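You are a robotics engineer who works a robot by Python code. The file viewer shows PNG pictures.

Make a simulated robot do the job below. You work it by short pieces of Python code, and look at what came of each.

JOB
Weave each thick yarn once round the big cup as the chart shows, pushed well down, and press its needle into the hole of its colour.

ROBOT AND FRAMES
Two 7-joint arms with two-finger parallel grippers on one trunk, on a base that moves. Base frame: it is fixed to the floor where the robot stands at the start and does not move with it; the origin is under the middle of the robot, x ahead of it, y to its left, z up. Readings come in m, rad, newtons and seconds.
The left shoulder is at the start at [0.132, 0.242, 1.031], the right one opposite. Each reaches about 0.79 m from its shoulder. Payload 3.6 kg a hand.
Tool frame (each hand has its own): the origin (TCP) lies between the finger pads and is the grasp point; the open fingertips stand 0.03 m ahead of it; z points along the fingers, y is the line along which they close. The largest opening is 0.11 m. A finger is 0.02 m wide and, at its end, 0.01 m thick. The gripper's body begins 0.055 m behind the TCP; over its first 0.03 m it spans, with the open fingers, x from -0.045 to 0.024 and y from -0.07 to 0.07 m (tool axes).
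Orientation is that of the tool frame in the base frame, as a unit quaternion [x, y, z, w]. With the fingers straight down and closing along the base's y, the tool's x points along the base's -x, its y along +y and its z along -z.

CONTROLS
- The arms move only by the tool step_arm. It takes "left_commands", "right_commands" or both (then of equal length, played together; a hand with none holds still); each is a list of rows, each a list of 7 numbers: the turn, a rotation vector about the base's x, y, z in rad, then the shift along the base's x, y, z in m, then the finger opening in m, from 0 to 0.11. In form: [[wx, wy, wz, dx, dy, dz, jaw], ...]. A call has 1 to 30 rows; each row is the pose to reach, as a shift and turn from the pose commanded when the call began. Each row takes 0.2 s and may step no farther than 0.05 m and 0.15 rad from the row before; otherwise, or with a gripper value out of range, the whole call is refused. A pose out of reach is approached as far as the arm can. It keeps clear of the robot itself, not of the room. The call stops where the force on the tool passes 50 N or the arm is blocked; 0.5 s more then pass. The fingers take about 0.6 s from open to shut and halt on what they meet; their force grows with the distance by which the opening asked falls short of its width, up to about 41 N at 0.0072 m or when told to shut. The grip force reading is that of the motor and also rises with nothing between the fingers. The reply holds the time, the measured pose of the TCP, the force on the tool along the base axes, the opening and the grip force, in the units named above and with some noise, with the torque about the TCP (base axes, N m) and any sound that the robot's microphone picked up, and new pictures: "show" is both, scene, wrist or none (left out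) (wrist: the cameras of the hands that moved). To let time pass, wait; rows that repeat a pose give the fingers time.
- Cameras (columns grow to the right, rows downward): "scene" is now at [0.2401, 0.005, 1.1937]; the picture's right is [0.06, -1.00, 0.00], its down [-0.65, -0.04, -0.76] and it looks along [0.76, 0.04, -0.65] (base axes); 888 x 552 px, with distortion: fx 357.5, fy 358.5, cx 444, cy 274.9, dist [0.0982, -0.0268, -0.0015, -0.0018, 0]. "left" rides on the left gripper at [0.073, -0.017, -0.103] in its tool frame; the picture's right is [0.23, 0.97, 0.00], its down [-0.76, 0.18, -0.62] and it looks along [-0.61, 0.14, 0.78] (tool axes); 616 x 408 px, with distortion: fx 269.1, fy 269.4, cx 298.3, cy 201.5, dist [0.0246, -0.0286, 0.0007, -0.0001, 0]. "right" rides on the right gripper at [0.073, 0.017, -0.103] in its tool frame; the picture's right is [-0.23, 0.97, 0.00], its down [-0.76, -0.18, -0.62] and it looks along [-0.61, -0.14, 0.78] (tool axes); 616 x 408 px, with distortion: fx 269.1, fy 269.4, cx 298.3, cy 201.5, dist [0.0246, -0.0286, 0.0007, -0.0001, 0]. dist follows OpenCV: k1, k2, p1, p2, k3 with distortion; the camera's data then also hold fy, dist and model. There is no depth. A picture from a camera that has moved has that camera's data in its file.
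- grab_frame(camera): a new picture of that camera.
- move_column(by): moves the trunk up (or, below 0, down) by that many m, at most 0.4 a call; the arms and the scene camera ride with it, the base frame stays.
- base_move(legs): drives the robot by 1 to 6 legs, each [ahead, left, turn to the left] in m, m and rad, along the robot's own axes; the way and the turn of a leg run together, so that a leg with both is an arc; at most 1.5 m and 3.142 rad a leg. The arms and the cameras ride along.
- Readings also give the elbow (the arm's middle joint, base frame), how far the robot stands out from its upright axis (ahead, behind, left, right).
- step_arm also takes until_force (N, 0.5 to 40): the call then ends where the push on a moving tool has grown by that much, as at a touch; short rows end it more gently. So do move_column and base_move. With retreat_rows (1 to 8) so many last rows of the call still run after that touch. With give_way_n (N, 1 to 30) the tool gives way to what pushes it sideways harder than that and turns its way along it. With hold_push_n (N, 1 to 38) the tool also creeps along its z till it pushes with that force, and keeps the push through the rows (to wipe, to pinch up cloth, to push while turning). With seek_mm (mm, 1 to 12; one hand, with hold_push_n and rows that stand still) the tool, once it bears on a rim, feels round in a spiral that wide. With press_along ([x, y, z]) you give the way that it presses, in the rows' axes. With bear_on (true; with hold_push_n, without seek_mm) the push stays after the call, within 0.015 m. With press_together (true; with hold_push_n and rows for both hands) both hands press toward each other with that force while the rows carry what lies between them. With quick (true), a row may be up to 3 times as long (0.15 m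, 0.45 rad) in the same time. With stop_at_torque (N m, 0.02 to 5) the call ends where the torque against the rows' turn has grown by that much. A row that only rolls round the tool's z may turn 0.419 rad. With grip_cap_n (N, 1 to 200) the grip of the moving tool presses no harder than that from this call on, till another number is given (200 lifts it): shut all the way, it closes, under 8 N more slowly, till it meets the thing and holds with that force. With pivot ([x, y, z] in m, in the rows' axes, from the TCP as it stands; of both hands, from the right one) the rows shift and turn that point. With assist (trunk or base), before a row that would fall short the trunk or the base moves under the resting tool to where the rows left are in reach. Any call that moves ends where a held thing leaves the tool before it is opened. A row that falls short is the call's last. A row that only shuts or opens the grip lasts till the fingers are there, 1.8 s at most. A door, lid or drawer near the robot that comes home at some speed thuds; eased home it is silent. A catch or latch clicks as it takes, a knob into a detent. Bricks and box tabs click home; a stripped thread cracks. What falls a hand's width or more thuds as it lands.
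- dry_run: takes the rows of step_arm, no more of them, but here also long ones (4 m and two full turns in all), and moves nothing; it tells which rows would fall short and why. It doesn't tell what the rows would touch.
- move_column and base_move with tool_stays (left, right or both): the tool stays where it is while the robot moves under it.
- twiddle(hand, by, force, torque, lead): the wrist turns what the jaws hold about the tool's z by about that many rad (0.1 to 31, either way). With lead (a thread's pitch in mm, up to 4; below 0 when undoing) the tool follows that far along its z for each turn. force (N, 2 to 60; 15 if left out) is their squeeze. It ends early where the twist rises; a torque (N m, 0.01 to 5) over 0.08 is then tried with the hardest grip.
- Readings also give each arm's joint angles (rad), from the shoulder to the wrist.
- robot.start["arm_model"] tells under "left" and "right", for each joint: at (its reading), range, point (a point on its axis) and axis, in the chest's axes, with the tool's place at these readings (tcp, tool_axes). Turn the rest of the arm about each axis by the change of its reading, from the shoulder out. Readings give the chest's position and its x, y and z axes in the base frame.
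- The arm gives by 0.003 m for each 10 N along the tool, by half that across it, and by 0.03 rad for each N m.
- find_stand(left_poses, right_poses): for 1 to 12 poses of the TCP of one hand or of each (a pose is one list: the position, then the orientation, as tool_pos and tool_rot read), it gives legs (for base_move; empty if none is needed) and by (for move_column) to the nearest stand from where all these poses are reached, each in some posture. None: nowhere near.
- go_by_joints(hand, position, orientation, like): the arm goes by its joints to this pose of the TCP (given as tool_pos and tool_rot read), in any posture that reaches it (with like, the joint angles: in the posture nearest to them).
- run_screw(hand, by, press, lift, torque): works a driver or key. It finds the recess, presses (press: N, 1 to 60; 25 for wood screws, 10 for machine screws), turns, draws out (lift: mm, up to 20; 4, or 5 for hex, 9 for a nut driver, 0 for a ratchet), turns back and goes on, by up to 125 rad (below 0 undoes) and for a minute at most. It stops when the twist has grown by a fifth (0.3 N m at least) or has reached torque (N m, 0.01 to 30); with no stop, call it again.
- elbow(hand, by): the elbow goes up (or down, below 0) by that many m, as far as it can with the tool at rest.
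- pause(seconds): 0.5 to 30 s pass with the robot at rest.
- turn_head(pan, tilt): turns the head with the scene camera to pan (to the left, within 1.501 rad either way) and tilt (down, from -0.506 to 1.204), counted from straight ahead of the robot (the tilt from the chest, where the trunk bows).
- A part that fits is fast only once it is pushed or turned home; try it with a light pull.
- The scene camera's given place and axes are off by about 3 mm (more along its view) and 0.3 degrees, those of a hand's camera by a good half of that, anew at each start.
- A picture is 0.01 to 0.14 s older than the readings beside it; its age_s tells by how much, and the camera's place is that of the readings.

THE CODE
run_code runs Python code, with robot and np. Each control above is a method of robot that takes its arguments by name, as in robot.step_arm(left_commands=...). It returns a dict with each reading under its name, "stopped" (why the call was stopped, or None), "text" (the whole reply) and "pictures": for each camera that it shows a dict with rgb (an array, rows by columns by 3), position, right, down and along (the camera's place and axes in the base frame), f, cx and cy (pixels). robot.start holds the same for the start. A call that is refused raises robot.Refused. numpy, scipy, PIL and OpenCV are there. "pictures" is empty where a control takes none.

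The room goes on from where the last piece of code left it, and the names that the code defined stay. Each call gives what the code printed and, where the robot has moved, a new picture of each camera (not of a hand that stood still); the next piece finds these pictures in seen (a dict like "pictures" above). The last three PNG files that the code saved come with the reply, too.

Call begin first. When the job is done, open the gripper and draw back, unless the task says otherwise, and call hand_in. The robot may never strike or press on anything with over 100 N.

Request:
begin()

```text
The code runs in /workdir/runs/start0.
t: 0.0
left_tool_pos: [0.2921, 0.1909, 1.1771]
left_tool_rot: [-0.001, 1.0, -0.001, -0.001]
left_ft_force: [-0.2, 0.1, -0.8]
left_moment: [0.0, 0.01, 0.0]
left_opening: 0.1101
left_gripper_force: 0.0
left_joint angles: [2.731, 0.77, -1.22, 1.99, -1.686, 2.723, -2.702]
left_elbow: [0.2841, 0.4394, 1.2204]
right_tool_pos: [0.4107, -0.029, 1.0943]
right_tool_rot: [0.0, 1.0, 0.001, 0.0]
right_ft_force: [0.0, -0.3, -0.6]
right_moment: [-0.03, 0.01, 0.01]
right_opening: 0.1097
right_gripper_force: 0.0
right_joint angles: [2.592, 0.312, -1.525, 1.735, -1.58, 2.101, -2.375]
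right_elbow: [0.3636, -0.3088, 1.228]
trunk travel left (down, up): [-0.15, 0.613]
robot x, y, heading: [-0.0015, 0.0018, -0.002]
stands out: [0.47, 0.27, 0.51, 0.365]
chest position: [0.1135, -0.0005, 1.0367]
chest axes: [[0.9497, 0.0, -0.3131], [0.0, 1.0, -0.0001], [0.3131, 0.0001, 0.9497]]
head pan, tilt: [0.059, 0.707]
at 0 s; pictures: scene, right, left
```

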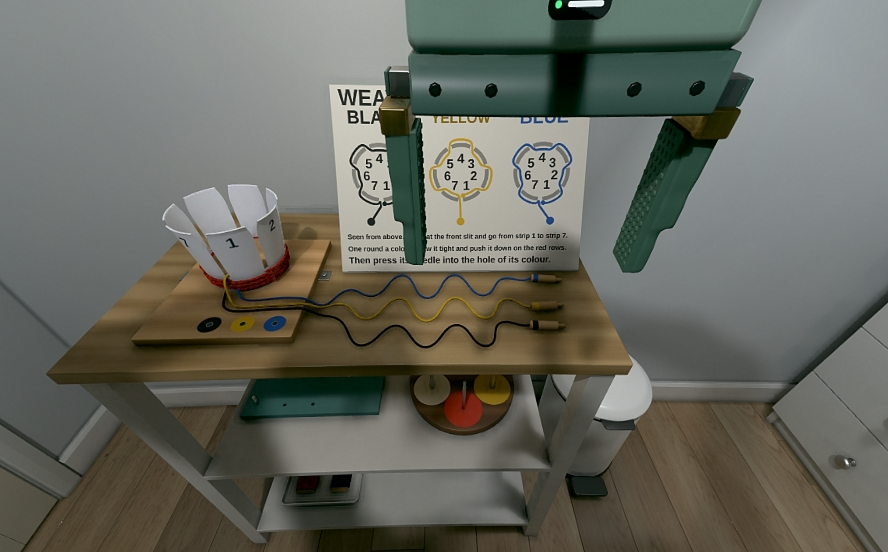

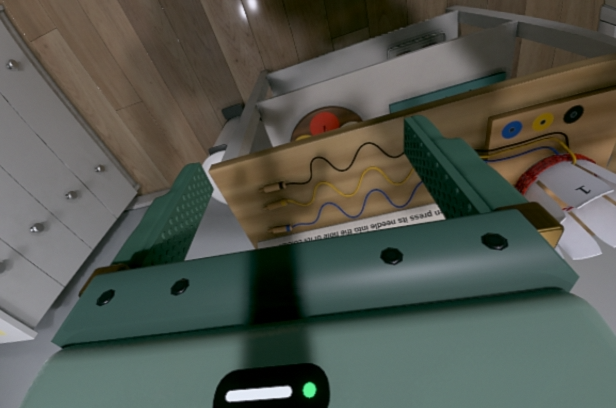

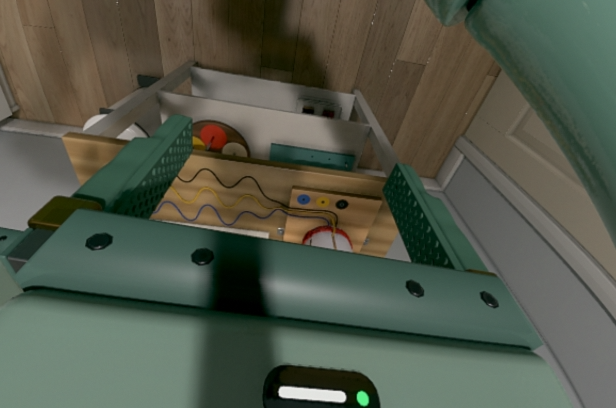

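```python
import json
print({k:v for k,v in robot.start.items() if k not in('pictures','text')})
print(robot.start['text'])
for k,p in robot.start['pictures'].items():
    print(k,{a:b for a,b in p.items() if a!='rgb'})
rows=[[0,0,0,-0.01*i,-0.035*i,0,0.11] for i in range(1,8)]
print(robot.dry_run(right_commands=rows)['text'])
r=robot.step_arm(right_commands=rows)
print(r['text'])
```

```text
{'stopped': None, 't': 0.0, 'left_tool_pos': [0.2921, 0.1909, 1.1771], 'left_tool_rot': [-0.001, 1.0, -0.001, -0.001], 'left_ft_force': [-0.2, 0.1, -0.8], 'left_moment': [0.0, 0.01, 0.0], 'left_opening': 0.1101, 'left_gripper_force': 0.0, 'left_joint angles': [2.731, 0.77, -1.22, 1.99, -1.686, 2.723, -2.702], 'left_elbow': [0.2841, 0.4394, 1.2204], 'right_tool_pos': [0.4107, -0.029, 1.0943], 'right_tool_rot': [0.0, 1.0, 0.001, 0.0], 'right_ft_force': [0.0, -0.3, -0.6], 'right_moment': [-0.03, 0.01, 0.01], 'right_opening': 0.1097, 'right_gripper_force': 0.0, 'right_joint angles': [2.592, 0.312, -1.525, 1.735, -1.58, 2.101, -2.375], 'right_elbow': [0.3636, -0.3088, 1.228], 'trunk travel left (down, up)': [-0.15, 0.613], 'robot x, y, heading': [-0.0015, 0.0018, -0.002], 'stands out': [0.47, 0.27, 0.51, 0.365], 'chest position': [0.1135, -0.0005, 1.0367], 'chest axes': [[0.9497, 0.0, -0.3131], [0.0, 1.0, -0.0001], [0.3131, 0.0001, 0.9497]], 'head pan, tilt': [0.059, 0.707], 'arm_model': {'left': {'at': [2.73144, 0.77039, -1.21911, 1.99037, -1.68634, 2.72289, -2.70177], 'range': [[-1.15192, 2.96706], [-0.40143, 2.56563], [-2.56563, 2.56563], [0.03491, 2.51327], [-2.86234, 2.86234], [-2.86234, 2.86234], [-3.00197, 3.00197]], 'point': [[0.0193, 0.1736, 0.0001], [0.0193, 0.2416, 0.0001], [0.046, 0.3068, 0.0618], [0.1068, 0.4392, 0.227], [0.0984, 0.3669, 0.2906], [0.0656, 0.1909, 0.3699], [0.0828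, 0.1908, 0.3176]], 'axis': [[0.0, -1.0, -0.0001], [-0.9173, -0.0001, 0.3982], [-0.2858, -0.6964, -0.6583], [0.9567, -0.2471, -0.1539], [0.1672, 0.8991, -0.4047], [0.1931, 0.7852, 0.5883], [-0.3121, 0.0019, 0.9501]], 'slides': [False, False, False, False, False, False, False], 'tcp': [0.1249, 0.1905, 0.1893], 'tool_axes': [[-0.9501, -0.0021, -0.3121], [-0.0014, 1.0, -0.0025], [0.3121, -0.0019, -0.9501]]}, 'right': {'at': [2.59181, 0.31294, -1.52594, 1.73433, -1.5804, 2.10207, -2.37452], 'range': [[-1.15192, 2.96706], [-0.40143, 2.56563], [-2.56563, 2.56563], [0.03491, 2.51327], [-2.86234, 2.86234], [-2.86234, 2.86234], [-3.00197, 3.00197]], 'point': [[0.0193, -0.1738, 0.0001], [0.0193, -0.2418, 0.0001], [0.0658, -0.2706, 0.0761], [0.1778, -0.3102, 0.2616], [0.1963, -0.2235, 0.3002], [0.2041, -0.03, 0.3295], [0.2213, -0.03, 0.2773]], 'axis': [[0.0, -1.0, -0.0001], [0.853, 0.0001, -0.5219], [0.4966, -0.3079, 0.8115], [-0.8593, -0.0428, 0.5096], [0.0397, 0.9879, 0.1499], [-0.4145, 0.6236, -0.6629], [0.3127, 0.0003, -0.9499]], 'slides': [False, False, False, False, False, False, False], 'tcp': [0.2635, -0.0299, 0.149], 'tool_axes': [[-0.9499, 0.0, -0.3127], [-0.0001, 1.0, 0.0003], [0.3127, 0.0003, -0.9499]]}}}
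t: 0.0
left_tool_pos: [0.2921, 0.1909, 1.1771]
left_tool_rot: [-0.001, 1.0, -0.001, -0.001]
left_ft_force: [-0.2, 0.1, -0.8]
left_moment: [0.0, 0.01, 0.0]
left_opening: 0.1101
left_gripper_force: 0.0
left_joint angles: [2.731, 0.77, -1.22, 1.99, -1.686, 2.723, -2.702]
left_elbow: [0.2841, 0.4394, 1.2204]
right_tool_pos: [0.4107, -0.029, 1.0943]
right_tool_rot: [0.0, 1.0, 0.001, 0.0]
right_ft_force: [0.0, -0.3, -0.6]
right_moment: [-0.03, 0.01, 0.01]
right_opening: 0.1097
right_gripper_force: 0.0
right_joint angles: [2.592, 0.312, -1.525, 1.735, -1.58, 2.101, -2.375]
right_elbow: [0.3636, -0.3088, 1.228]
trunk travel left (down, up): [-0.15, 0.613]
robot x, y, heading: [-0.0015, 0.0018, -0.002]
stands out: [0.47, 0.27, 0.51, 0.365]
chest position: [0.1135, -0.0005, 1.0367]
chest axes: [[0.9497, 0.0, -0.3131], [0.0, 1.0, -0.0001], [0.3131, 0.0001, 0.9497]]
head pan, tilt: [0.059, 0.707]
scene {'position': array([0.2401, 0.005 , 1.1937]), 'right': array([ 0.0589, -0.9983,  0.    ]), 'down': array([-0.6487, -0.0383, -0.7601]), 'along': array([ 0.7588,  0.0447, -0.6498]), 'f': 357.5, 'cx': 444.0, 'cy': 274.9, 'fy': 358.5, 'dist': array([ 0.0982, -0.0268, -0.0015, -0.0018,  0.    ]), 'model': 'radial', 'age_s': 0.02}
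right {'position': array([ 0.3375, -0.0133,  1.1978]), 'right': array([ 2.253e-01,  9.743e-01, -4.000e-04]), 'down': array([ 0.762 , -0.1759,  0.6233]), 'along': array([ 0.6072, -0.1407, -0.782 ]), 'f': 269.1, 'cx': 298.3, 'cy': 201.5, 'fy': 269.4, 'dist': array([ 0.0246, -0.0286,  0.0007, -0.0001,  0.    ]), 'model': 'radial', 'age_s': 0.031}
left {'position': array([0.2185, 0.173 , 1.28  ]), 'right': array([-0.2284,  0.9736, -0.0016]), 'down': array([0.7632, 0.1801, 0.6205]), 'along': array([ 0.6045,  0.1404, -0.7842]), 'f': 269.1, 'cx': 298.3, 'cy': 201.5, 'fy': 269.4, 'dist': array([ 0.0246, -0.0286,  0.0007, -0.0001,  0.    ]), 'model': 'radial', 'age_s': 0.027}
every row is in reach
t: 2.5
left_tool_pos: [0.2922, 0.1909, 1.1773]
left_tool_rot: [-0.001, 1.0, -0.001, -0.001]
left_ft_force: [0.0, 0.3, 0.6]
left_moment: [0.0, -0.03, 0.0]
left_opening: 0.1101
left_gripper_force: 0.1
left_joint angles: [2.735, 0.77, -1.222, 1.988, -1.688, 2.726, -2.707]
left_elbow: [0.2861, 0.4417, 1.2159]
right_tool_pos: [0.3407, -0.2745, 1.094]
right_tool_rot: [0.0, 1.0, 0.001, 0.0]
right_ft_force: [0.0, 0.3, -0.1]
right_moment: [0.0, 0.02, -0.02]
right_opening: 0.1097
right_gripper_force: 0.1
right_joint angles: [2.819, 1.122, -1.62, 2.175, -1.773, 2.552, -2.957]
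right_elbow: [0.2282, -0.5079, 1.1595]
right joints allow a turn about the tool's z of: [6.109, 0.0]
trunk travel left (down, up): [-0.15, 0.613]
robot x, y, heading: [-0.0015, 0.0018, -0.002]
stands out: [0.392, 0.27, 0.51, 0.575]
chest position: [0.1142, 0.0001, 1.0365]
chest axes: [[0.9495, 0.0, -0.3139], [0.0, 1.0, 0.0], [0.3139, 0.0, 0.9495]]
head pan, tilt: [0.059, 0.707]
at 2 s; pictures: scene, right
```

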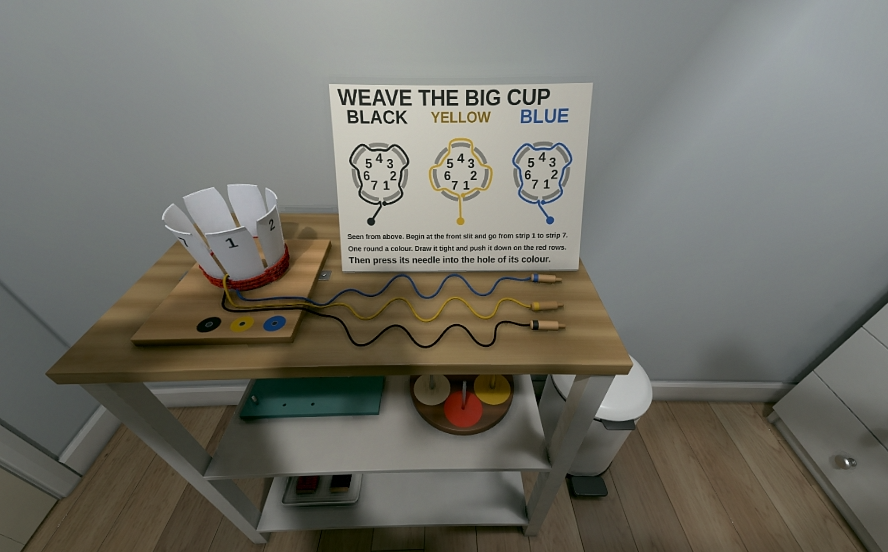

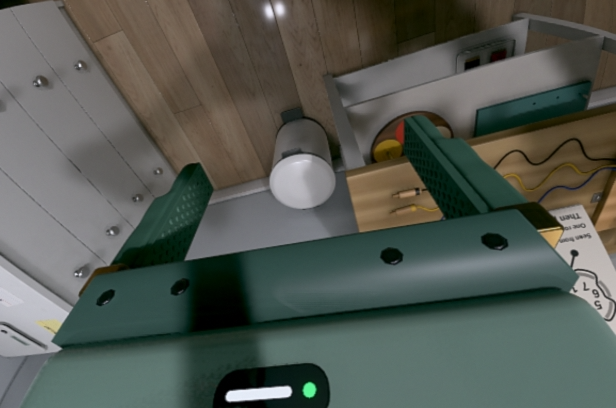

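```python
from PIL import Image
import cv2
def crop(pic,box,scale,name):
    im=Image.fromarray(pic['rgb']).crop(box)
    im=im.resize((int(im.width*scale),int(im.height*scale)),Image.LANCZOS)
    im.save(name)
crop(seen['scene'],(325,75,600,280),5,'a.png')
crop(seen['scene'],(120,170,350,360),5,'b.png')
crop(seen['scene'],(300,250,600,370),4,'c.png')
S0=seen['scene']
```

```text
at 2 s; pictures: a.png, b.png, c.png
```

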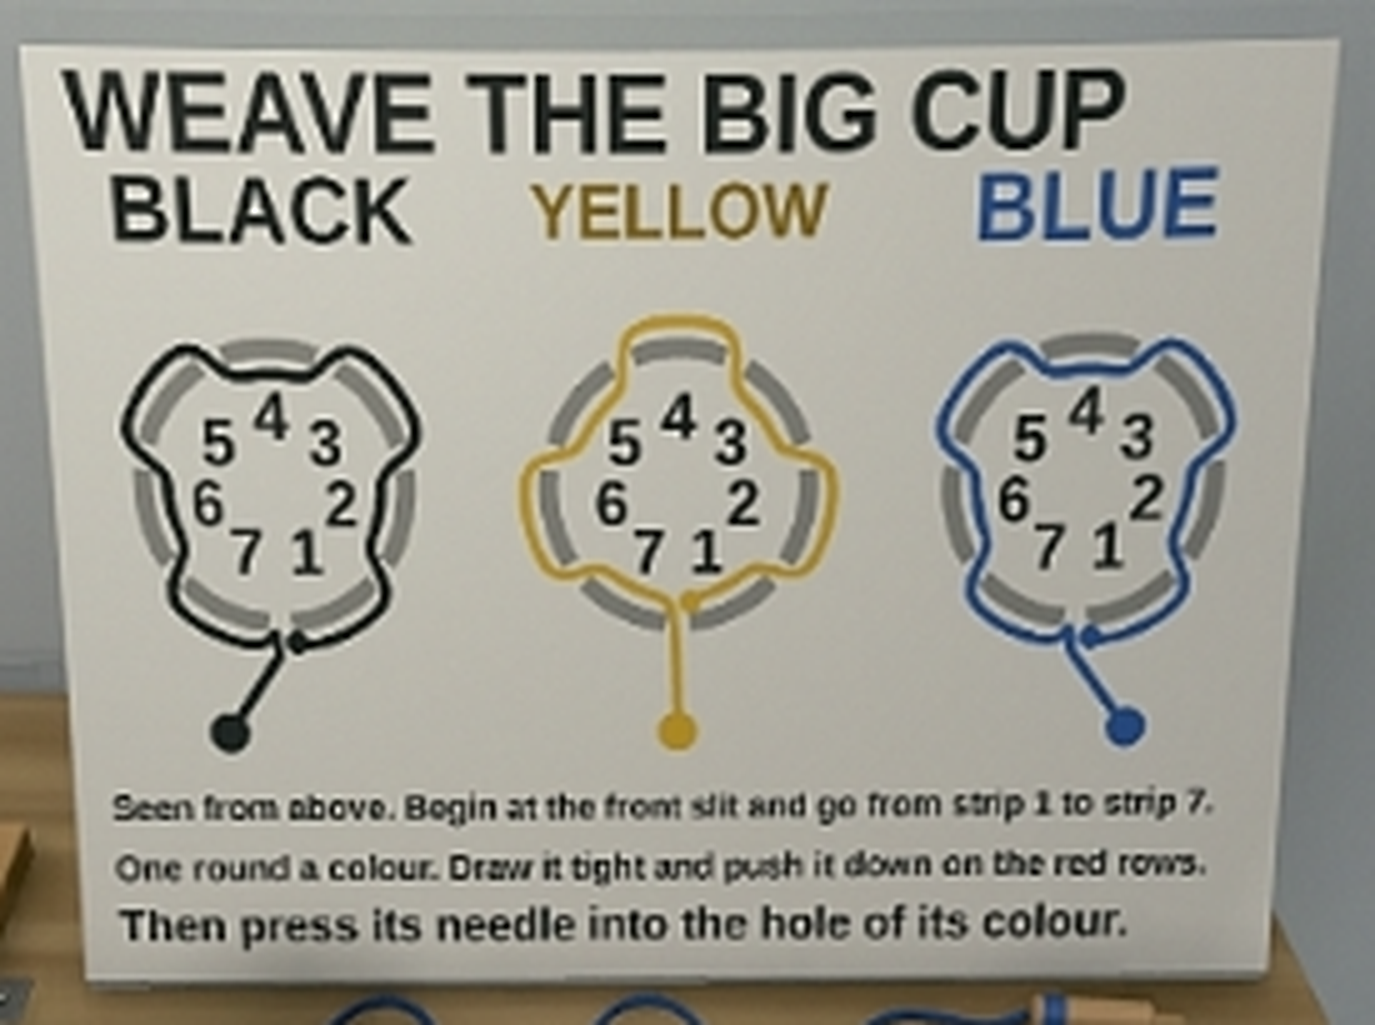

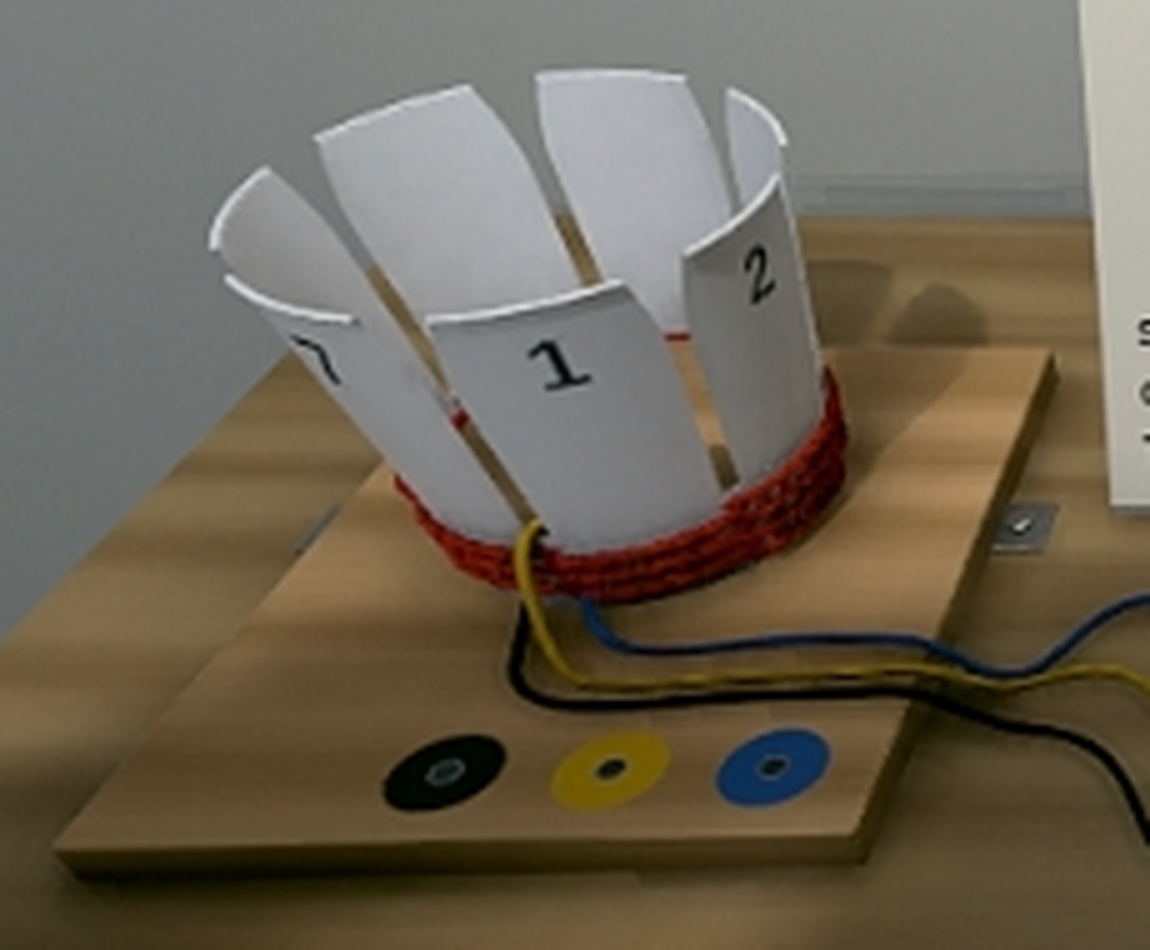

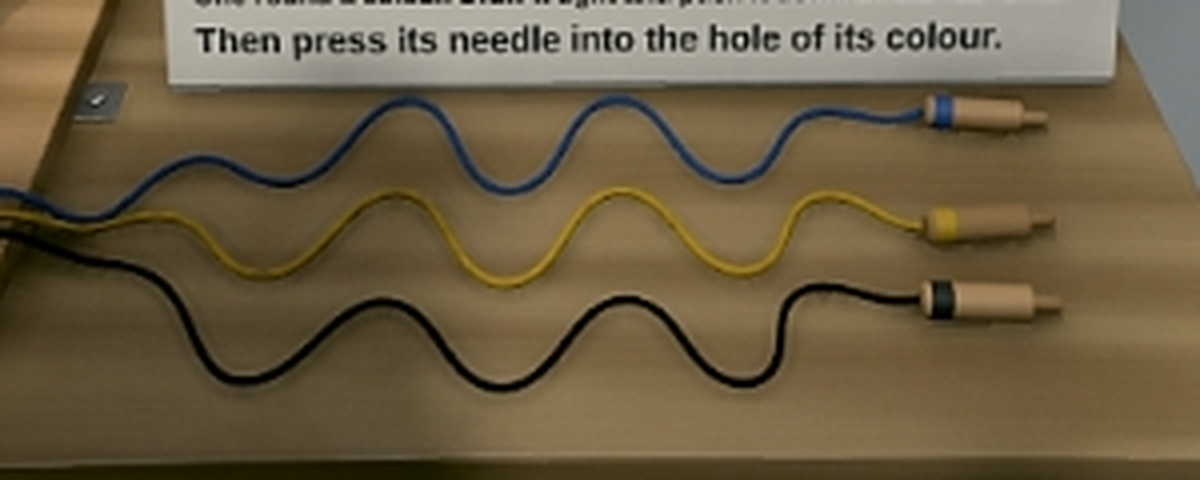

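```python
from scipy.spatial.transform import Rotation as Rot
np.set_printoptions(precision=4,suppress=True,linewidth=150)
def Kof(p): return np.array([[p['f'],0,p['cx']],[0,p.get('fy',p['f']),p['cy']],[0,0,1.]])
def Rof(p): return np.array([p['right'],p['down'],p['along']],float)
def ray(p,u,v):
    n=cv2.undistortPointsIter(np.array([[[u,v]]],float),Kof(p),np.array(p['dist'],float),None,None,(3,50,1e-9))[0,0]
    d=Rof(p).T@np.array([n[0],n[1],1.]); return np.array(p['position'],float),d/np.linalg.norm(d)
def proj(p,X):
    X=np.atleast_2d(np.array(X,float)); C=(X-p['position'])@Rof(p).T
    uv,_=cv2.projectPoints(C,np.zeros(3),np.zeros(3),Kof(p),np.array(p['dist'],float))
    return uv[:,0]
def tri(obs):
    A=np.zeros((3,3));b=np.zeros(3)
    for p,u,v in obs:
        o,d=ray(p,u,v);M=np.eye(3)-np.outer(d,d);A+=M;b+=M@o
    X=np.linalg.solve(A,b)
    return X,[np.round(proj(p,X)[0]-[u,v],1) for p,u,v in obs]
def onz(p,u,v,z):
    o,d=ray(p,u,v); return o+d*(z-o[2])/d[2]
P0=robot.start['pictures']
for a,b,c in [((209,324.4),(342,204),(573,114)),((242.2,323.6),(323,201.5),(543,121)),((274.6,323.2),(304,199),(512,130))]:
    print(tri([(S0,*a),(P0['left'],*b),(P0['right'],*c)]))
print(tri([(S0,630,360),(P0['right'],211,168),(P0['left'],62,134)]))
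```

```text
(array([0.5749, 0.359 , 0.7978]), [array([-0.6, -0.3]), array([-0. ,  0.3]), array([-0.8, -0.4])])
(array([0.5766, 0.3137, 0.7996]), [array([-0.9, -0.2]), array([-0.1,  0.2]), array([-1. , -0.2])])
(array([0.5818, 0.2708, 0.7976]), [array([-0.6, -0.5]), array([0. , 0.6]), array([-1.1, -1. ])])
(array([ 0.5346, -0.2122,  0.8069]), [array([-1.4,  2.6]), array([-1.5, -1.3]), array([-0.4,  3.1])])
at 2 s; pictures: none, as the robot has not moved
```

```python
for n,(u,v) in dict(chartL=(342,272),chartR=(579,271),tFL=(47,375),tFR=(630,361),tBack=(300,214),needleK=(545,325),needleY=(545,306),needleB=(545,278)).items():
    print(n,onz(S0,u,v,0.783))
for n,(u,v) in dict(wall1=(660,401),wall2=(760,403),wall3=(180,407),legL=(263,543),legR=(528,535)).items():
    print(n,onz(S0,u,v,0.0))
for n,(u,v) in dict(bFL=(131,340),bFR=(292,337),bBR=(331,240),cupfront=(238,290)).items():
    print(n,onz(S0,u,v,0.798))
r=robot.base_move(legs=[[0.05,0.22,0]])
print(r['text'])
S1=r['pictures']['scene']
```

```text
chartL [0.7164 0.2134 0.783 ]
chartR [ 0.7437 -0.2044  0.783 ]
tFL [0.4966 0.5179 0.783 ]
tFR [ 0.5556 -0.2284  0.783 ]
tBack [0.9015 0.354  0.783 ]
needleK [ 0.6125 -0.1257  0.783 ]
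needleY [ 0.6528 -0.1319  0.783 ]
needleB [ 0.7212 -0.1425  0.783 ]
wall1 [ 0.9924 -0.7189  0.    ]
wall2 [ 1.0139 -1.0514  0.    ]
wall3 [0.8777 0.9567 0.    ]
legL [0.5125 0.5016 0.    ]
legR [ 0.5641 -0.2053  0.    ]
bFL [0.5431 0.4413 0.798 ]
bFR [0.5568 0.2352 0.798 ]
bBR [0.7903 0.2517 0.798 ]
cupfront [0.6459 0.3536 0.798 ]
t: 4.5
left_tool_pos: [0.3429, 0.4098, 1.1764]
left_tool_rot: [0.0, 1.0, -0.001, -0.001]
left_ft_force: [-0.5, -1.0, -0.3]
left_moment: [0.03, 0.02, -0.01]
left_opening: 0.1101
left_gripper_force: 0.1
left_joint angles: [2.735, 0.77, -1.222, 1.988, -1.688, 2.726, -2.707]
left_elbow: [0.3386, 0.658, 1.218]
right_tool_pos: [0.3899, -0.0549, 1.0955]
right_tool_rot: [0.001, 1.0, 0.001, 0.0]
right_ft_force: [0.1, 0.7, 0.3]
right_moment: [-0.01, 0.01, 0.02]
right_opening: 0.1097
right_gripper_force: 0.1
right_joint angles: [2.82, 1.124, -1.621, 2.173, -1.777, 2.555, -2.962]
right_elbow: [0.278, -0.2879, 1.1587]
trunk travel left (down, up): [-0.149, 0.614]
robot x, y, heading: [0.0471, 0.2223, 0.005]
stands out: [0.392, 0.303, 0.51, 0.574]
chest position: [0.1623, 0.2199, 1.0355]
chest axes: [[0.9494, -0.0015, -0.314], [0.0014, 1.0, -0.0005], [0.314, 0.0, 0.9494]]
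head pan, tilt: [0.059, 0.707]
at 5 s; pictures: scene, right, left
```

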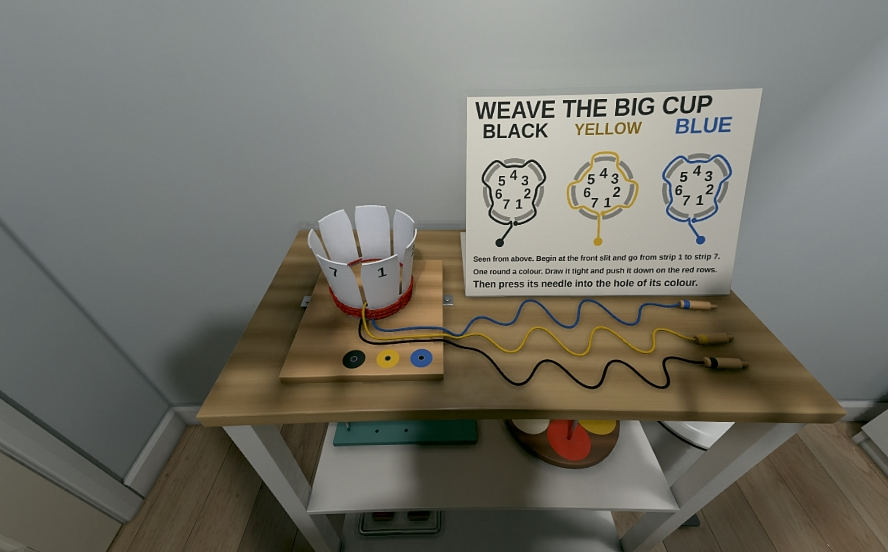

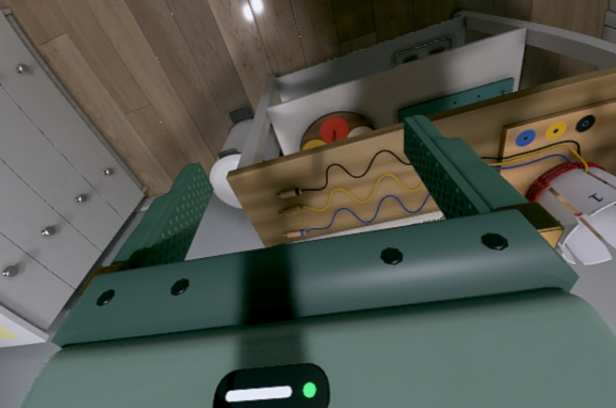

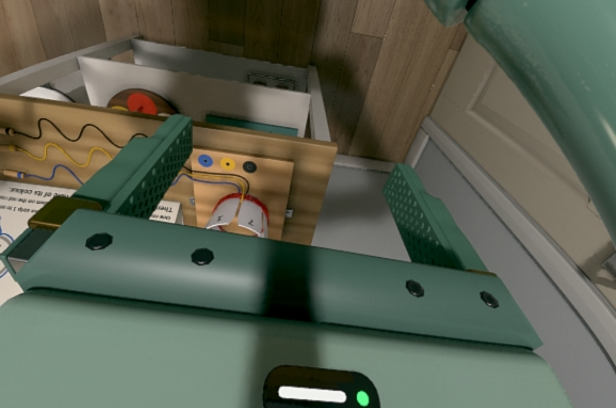

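```python
ST=dict(r)
JAW={'left':0.11,'right':0.11}
def upd(r):
    global ST
    ST=dict(r); return r
def pose(h): return np.array(ST[h+'_tool_pos']),Rot.from_quat(ST[h+'_tool_rot'])
RD=Rot.from_quat([0,1,0,0])
def Rz(d): return Rot.from_euler('z',d,degrees=True)
def Ry(d): return Rot.from_euler('y',d,degrees=True)
def Rx(d): return Rot.from_euler('x',d,degrees=True)
def mkrows(h,wps,step=0.03,astep=0.12,jaw=None):
    p0,R0=pose(h); rows=[]; p,R=p0,R0
    j=JAW[h] if jaw is None else jaw
    for w in wps:
        p1=np.array(w[0],float) if w[0] is not None else p; R1=w[1] if w[1] is not None else R
        rv=(R1*R.inv()).as_rotvec()
        n=max(1,int(np.ceil(max(np.linalg.norm(p1-p)/step,np.linalg.norm(rv)/astep))))
        for i in range(1,n+1):
            rows.append((p+(p1-p)*i/n,Rot.from_rotvec(rv*i/n)*R,j))
        p,R=p1,R1
    return rows
def rel(rows,p0,R0): return [list((R*R0.inv()).as_rotvec())+list(p-p0)+[j] for p,R,j in rows]
def brief(h):
    p,R=pose(h)
    return f"{h}: p={p} q={np.round(R.as_quat(),3)} F={ST[h+'_ft_force']} M={ST[h+'_moment']} open={ST[h+'_opening']} gf={ST[h+'_gripper_force']} J={ST[h+'_joint angles']} stop={ST.get('stopped')}"
def extra(r):
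    keys=('t:','left_','right_','trunk travel','robot x','stands out','chest ','head pan','left joints','right joints')
    return [l for l in r['text'].split('\n') if not l.startswith(keys)]
def go(h,wps,step=0.03,astep=0.12,jaw=None,quiet=False,**kw):
    if jaw is not None: JAW[h]=jaw
    rows=mkrows(h,wps,step,astep)
    p0,R0=pose(h)
    while rows:
        ch,rows=rows[:30],rows[30:]
        r=upd(robot.step_arm(**{h+'_commands':rel(ch,p0,R0)},**kw))
        p0,R0=ch[-1][0],ch[-1][1]
        e=extra(r)
        if e and not quiet: print(e)
        if r['stopped']: break
    if not quiet: print(brief(h))
    return r
def dry(h,wps):
    p0,R0=pose(h)
    rows=mkrows(h,wps,0.3,0.5)
    return robot.dry_run(**{h+'_commands':rel(rows,p0,R0)})['text']
def snap(c):
    r=robot.grab_frame(camera=c); return r['pictures'][c]
def save(p,name,scale=2):
    crop(p,(0,0,p['rgb'].shape[1],p['rgb'].shape[0]),scale,name)
# camera looks along tool z tilted 38deg forward; tilt tool back so the camera looks near down
w=[((0.64,0.37,1.08),Ry(10)*RD)]
print(dry('left',w))
go('left',w)
L1=snap('left'); save(L1,'a.png')
```

```text
left hand would fall short: row 2 (row 2: joint 7 at its end (1 is at the shoulder); short by 0.099 m and 0.052 rad; the last pose is in reach with the trunk moved by -0.05 m; with assist the robot looks for a place from which the rows are in reach)
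['left hand out of reach, approached as far as the arm can: row 8 (row 8: joint 7 at its end (1 is at the shoulder); short by 0.01 m and 0.035 rad)']
left: p=[0.5499 0.3841 1.1103] q=[-0.012  0.998 -0.007 -0.054] F=[0.2, 0.6, 0.2] M=[0.02, -0.01, 0.0] open=0.1101 gf=0.1 J=[2.84, 0.487, -2.093, 1.506, -1.41, 2.126, -3.007] stop=None
at 7 s; pictures: scene, left, a.png
```

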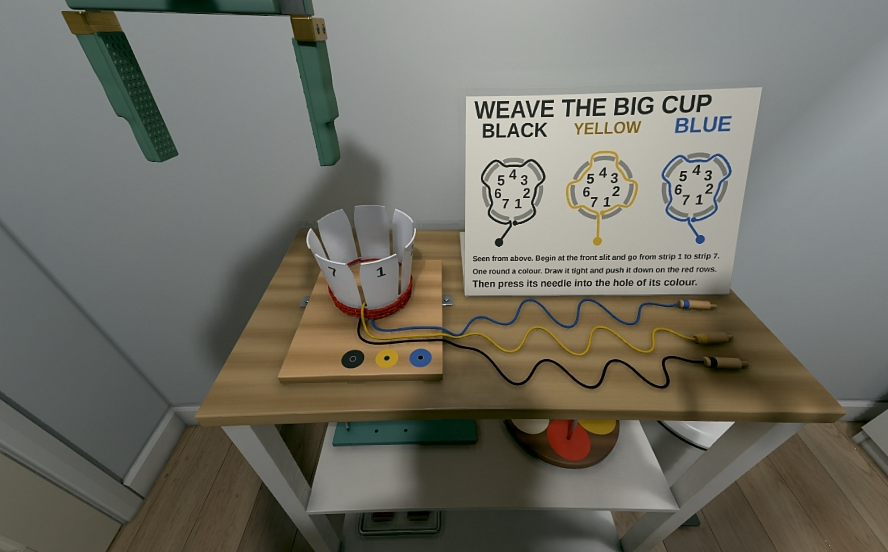

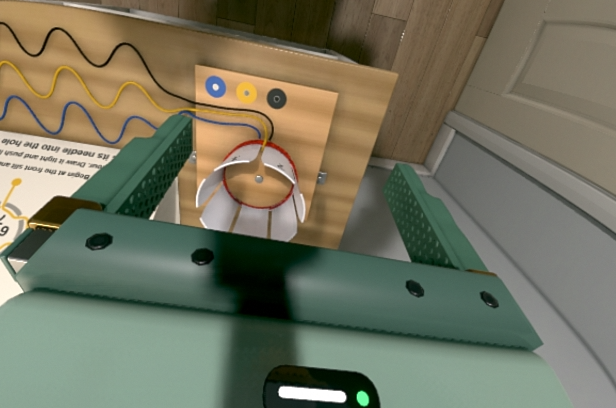

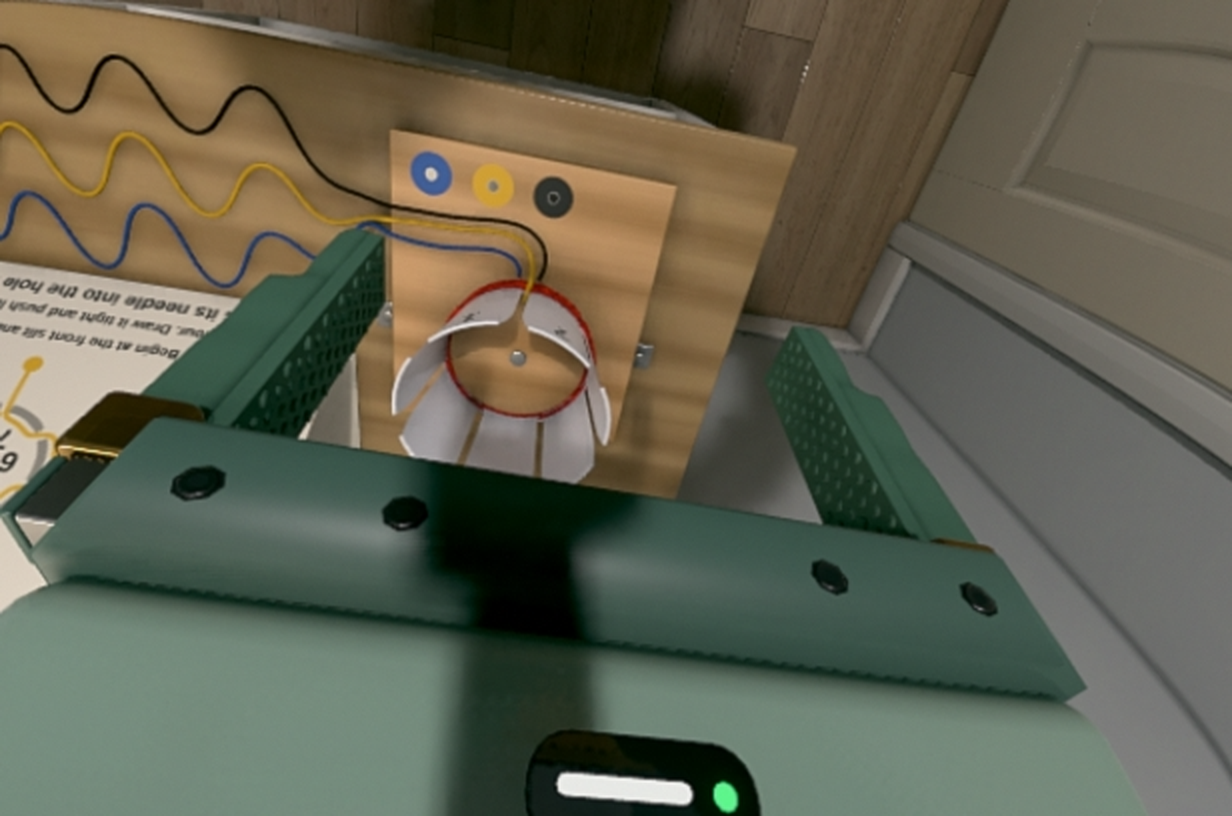

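```python
w=[((0.62,0.36,1.09),Rz(-60)*RD),((0.70,0.33,1.03),Rz(-90)*RD)]
print(dry('left',w))
go('left',w)
L2=snap('left'); save(L2,'a.png')
```

```text
left hand would fall short: row 1, 2, 3, 4, 5 (row 1: joint 7 at its end (1 is at the shoulder); short by 0.024 m and 0.349 rad; another posture of the arm reaches the last pose; with assist the robot looks for a place from which the rows are in reach)
['left hand out of reach, approached as far as the arm can: row 1 (row 1: joint 7 at its end (1 is at the shoulder); short by 0.008 m and 0.105 rad)']
left: p=[0.5492 0.3837 1.1105] q=[-0.006  0.998 -0.011 -0.054] F=[-0.5, -1.1, -0.6] M=[0.02, -0.03, 0.0] open=0.1101 gf=0.0 J=[2.681, 0.543, -1.861, 1.504, -1.637, 2.278, -3.007] stop=None
at 8 s; pictures: scene, a.png
```

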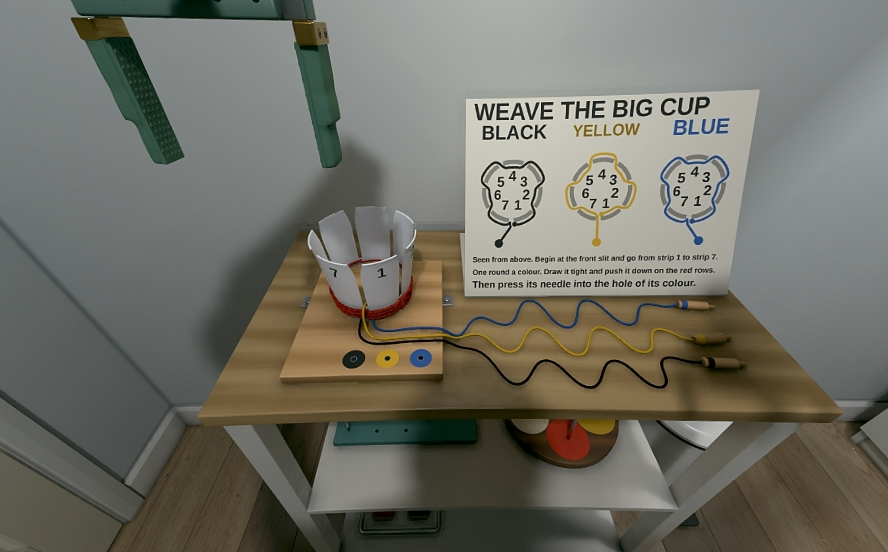

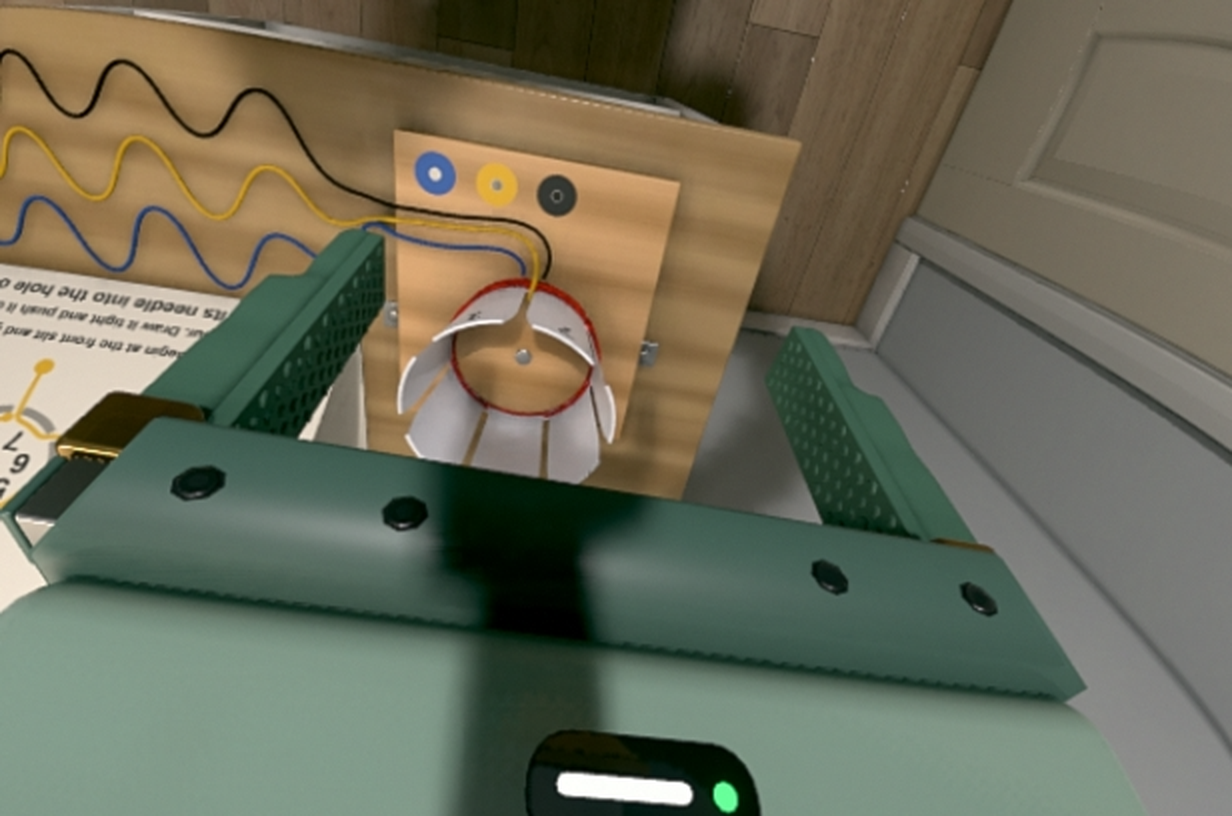

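```python
AM=robot.start['arm_model']
def chest(): return np.array(ST['chest position']),np.array(ST['chest axes']).T
def fk(h,q,ch=None):
    m=AM[h]; R=np.eye(3); t=np.zeros(3); pts=[];axs=[]
    for i in range(7):
        a=np.array(m['axis'][i]);a=a/np.linalg.norm(a);p=np.array(m['point'][i])
        pts.append(R@p+t);axs.append(R@a)
        Ri=Rot.from_rotvec(a*(q[i]-m['at'][i])).as_matrix()
        t=R@(p-Ri@p)+t; R=R@Ri
    c,C=chest() if ch is None else ch
    return c+C@(R@np.array(m['tcp'])+t),C@R@np.array(m['tool_axes']).T,np.array(pts)@C.T+c,np.array(axs)@C.T
for h in ('left','right'):
    f=fk(h,ST[h+'_joint angles']);print(f[0],pose(h)[0],Rot.from_matrix(f[1]).as_quat());print(f[2])
def gos(h,wps,**kw):
    t=dry(h,wps)
    if 'every row' not in t: print('NOT MOVED:',t); return None
    return go(h,wps,**kw)
w=[((0.62,0.36,1.09),Rz(60)*RD),((0.70,0.35,1.02),Rz(90)*RD)]
gos('left',w)
L2=snap('left'); save(L2,'a.png')
```

```text
[0.5487 0.3847 1.1116] [0.5492 0.3837 1.1105] [-0.0057  0.9985 -0.0111 -0.0538]
[[0.1797 0.3936 1.0322]
 [0.1798 0.4616 1.0323]
 [0.236  0.5098 1.0896]
 [0.3832 0.5985 1.2274]
 [0.4539 0.5428 1.2627]
 [0.5691 0.3891 1.3006]
 [0.5632 0.3878 1.2458]]
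[ 0.388  -0.0557  1.0963] [ 0.3887 -0.0572  1.096 ] [ 0.0012  1.      0.0012 -0.0002]
[[ 0.1792  0.0462  1.0321]
 [ 0.1791 -0.0218  1.0321]
 [ 0.2032 -0.1064  1.0643]
 [ 0.2764 -0.2911  1.1594]
 [ 0.3229 -0.2259  1.2135]
 [ 0.3881 -0.0562  1.2864]
 [ 0.388  -0.0561  1.2314]]
left: p=[0.7012 0.3506 1.0207] q=[-0.706  0.708  0.002  0.002] F=[0.2, 0.0, -0.3] M=[-0.02, 0.0, -0.01] open=0.1101 gf=0.0 J=[2.358, 0.237, -1.885, 0.951, -1.801, 2.082, -1.611] stop=None
at 12 s; pictures: scene, left, a.png
```

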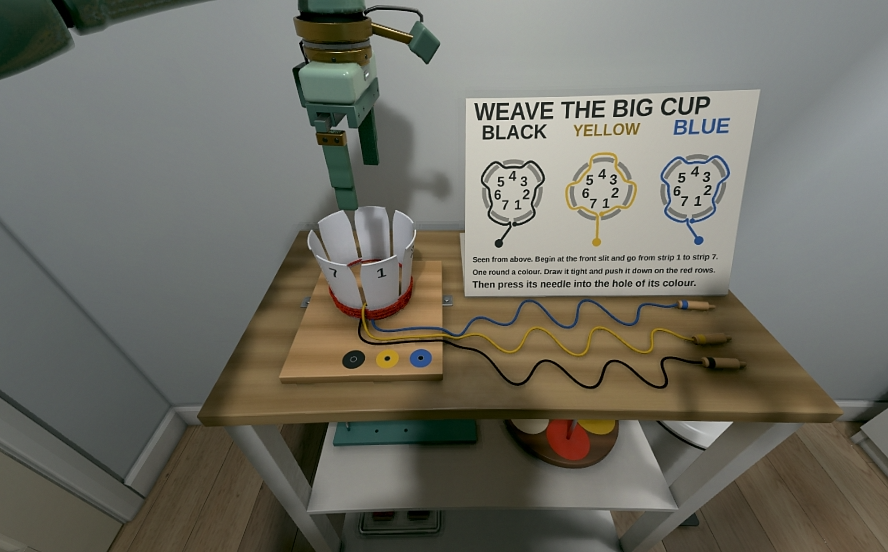

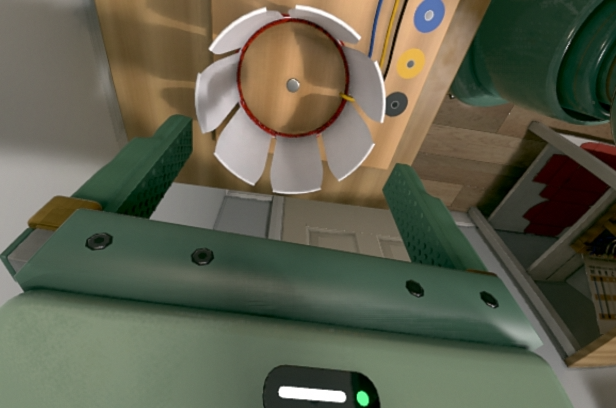

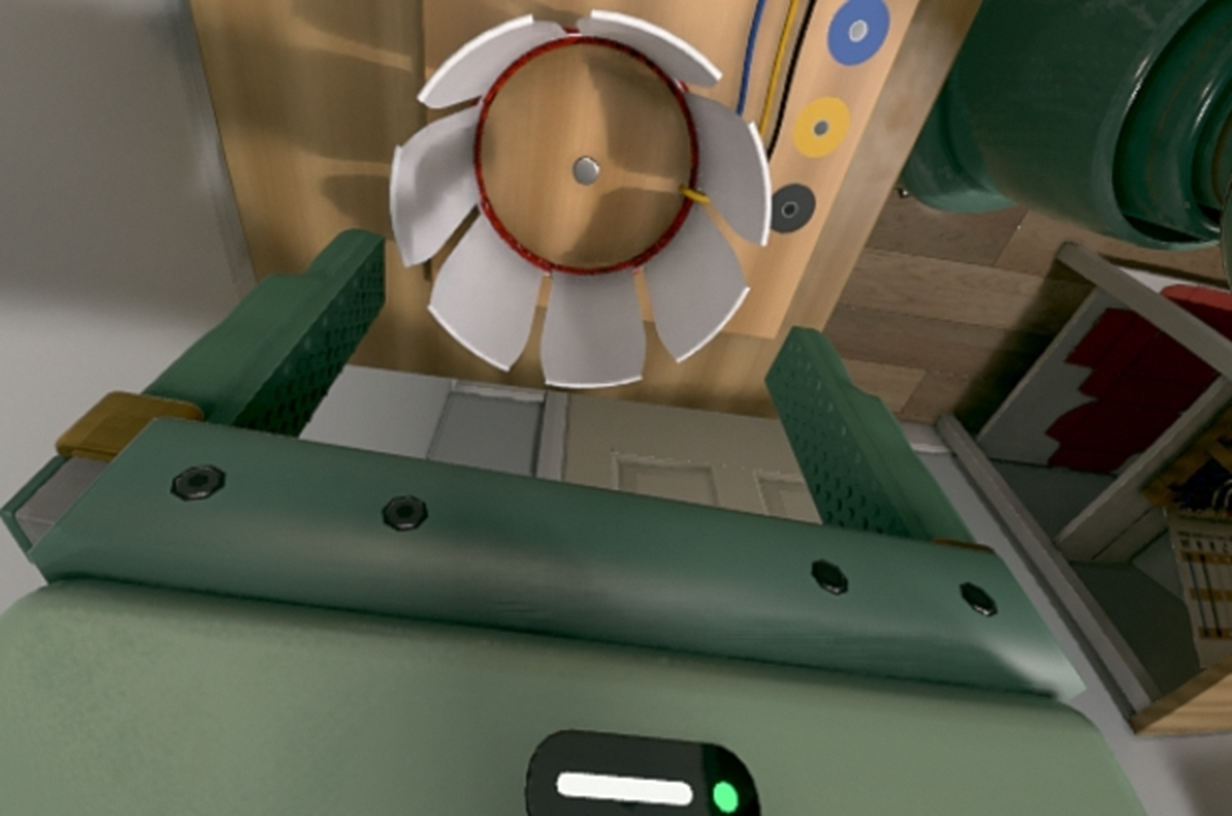

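```python
l2=[(766,243),(754,124),(720,76),(592,12),(532,16),(419,97),(398,147),(407,265),(430,308),(508,370),(546,384),(641,379),(679,361),(748,289)]
s0=[(428,320),(622,283),(685,255),(780,175),(785,145),(729,89),(685,76),(537,74),(469,87),(317,138),(265,168),(213,246),(226,278),(357,320)]
X=[]
for a,b in zip(l2,s0):
    x,e=tri([(L2,a[0]/2-.5,a[1]/2-.5),(S0,120+b[0]/5-.5,170+b[1]/5-.5)]);X.append(x);print(x,e)
X=np.array(X);c=X.mean(0);print('centre',c)
print(np.linalg.norm(X[:,:2]-c[:2],axis=1));print(np.degrees(np.arctan2(X[:,1]-c[1],X[:,0]-c[0])))
for n,a,b,s in [('K',(790,209),(553,197),(445,772)),('Y',(821,128),(493,186),(611,768)),('B',(858,31),(431,174),(773,766))]:
    print(n,tri([(L2,a[0]/2-.5,a[1]/2-.5),(L1,b[0]/2-.5,b[1]/2-.5),(S0,120+s[0]/5-.5,170+s[1]/5-.5)]))
print('screw',tri([(L2,586/2-.5,170/2-.5),(L1,518/2-.5,357/2-.5)]))
w=[((0.66,0.33,1.06),Rz(45)*RD),((0.60,0.35,1.0),Rz(25)*RD),((0.60,0.35,0.92),Rz(25)*Ry(-10)*RD)]
print(dry('left',w))
```

```text
[0.6322 0.3463 0.9135] [array([-0. , -0.3]), array([-0.2, -0. ])]
[0.6544 0.3069 0.9129] [array([-0.1, -0.6]), array([-0.3, -0. ])]
[0.6709 0.2965 0.9123] [array([0.1, 0.7]), array([ 0.3, -0. ])]
[0.717  0.289  0.9123] [array([0.1, 0.4]), array([ 0.2, -0. ])]
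[0.7352 0.2946 0.9123] [array([0.3, 1. ]), array([ 0.4, -0.1])]
[0.7697 0.3263 0.9121] [array([0.5, 1.3]), array([ 0.6, -0.1])]
[0.777  0.3441 0.9121] [array([0.2, 0.6]), array([ 0.3, -0. ])]
[0.7735 0.39   0.9119] [array([0.1, 0.3]), array([0.2, 0. ])]
[0.7639 0.4077 0.9114] [array([-0.2, -0.7]), array([-0.5, -0.1])]
[0.7262 0.4324 0.9123] [array([-0.2, -0.9]), array([-0.7, -0.2])]
[0.7072 0.4361 0.9126] [array([-0.2, -1.1]), array([-1. , -0.3])]
[0.6631 0.4221 0.9136] [array([-0.2, -1. ]), array([-1. , -0.3])]
[0.6482 0.4087 0.9132] [array([-0.1, -0.6]), array([-0.5, -0.2])]
[0.6317 0.3659 0.9131] [array([-0.2, -1.7]), array([-1.4, -0.3])]
centre [0.705  0.3619 0.9125]
[0.0744 0.0748 0.0737 0.0738 0.0737 0.0738 0.0741 0.0741 0.0746 0.0737 0.0742 0.0733 0.0737 0.0734]
[-167.8879 -132.6017 -117.561   -80.6877  -65.8233  -28.8441  -13.9275   22.2988   37.8809   73.2505   88.3198  124.8978  140.5311  176.8949]
K (array([0.578 , 0.3611, 0.7951]), [array([ 1. , -0.7]), array([0.9, 0.5]), array([ 0.5, -0.2])])
Y (array([0.5813, 0.3163, 0.7954]), [array([ 0.9, -0.7]), array([0.9, 0.3]), array([ 0.5, -0.2])])
B (array([0.5842, 0.2713, 0.7955]), [array([ 1. , -0.5]), array([1. , 0.2]), array([ 0.7, -0.3])])
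screw (array([0.7042, 0.3595, 0.8205]), [array([ 1. , -1.4]), array([0.8, 0.7])])
every row is in reach
at 12 s; pictures: scene
```

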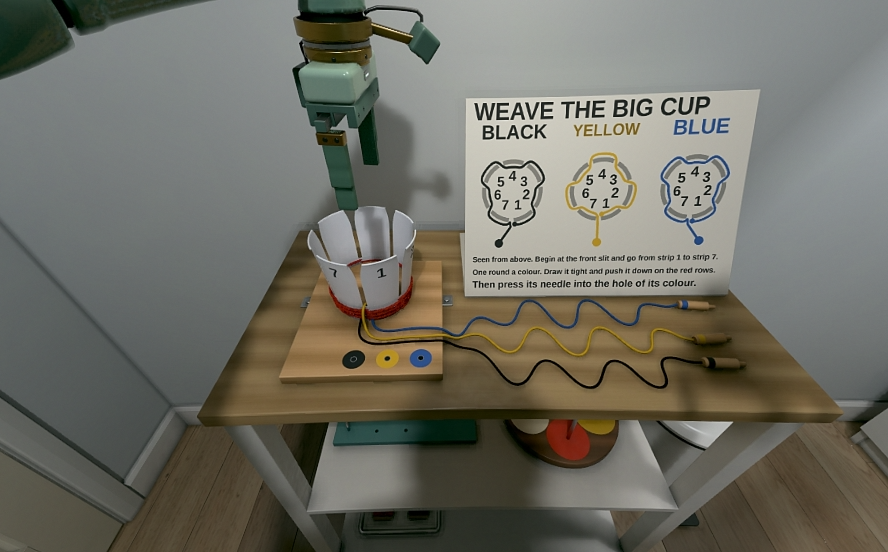

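```python
w=[((0.62,0.33,1.04),Rz(45)*RD),((0.57,0.35,0.98),Rz(25)*RD),((0.565,0.35,0.87),Rz(25)*Ry(-10)*RD)]
gos('left',w)
L3=snap('left'); save(L3,'a.png')
```

```text
left: p=[0.5648 0.3505 0.8693] q=[-0.217  0.973  0.02   0.08 ] F=[0.4, -0.4, 0.4] M=[-0.05, 0.0, 0.01] open=0.1101 gf=0.0 J=[2.194, 0.576, -1.862, 1.986, -2.053, 1.682, -1.829] stop=None
at 15 s; pictures: scene, left, a.png
```

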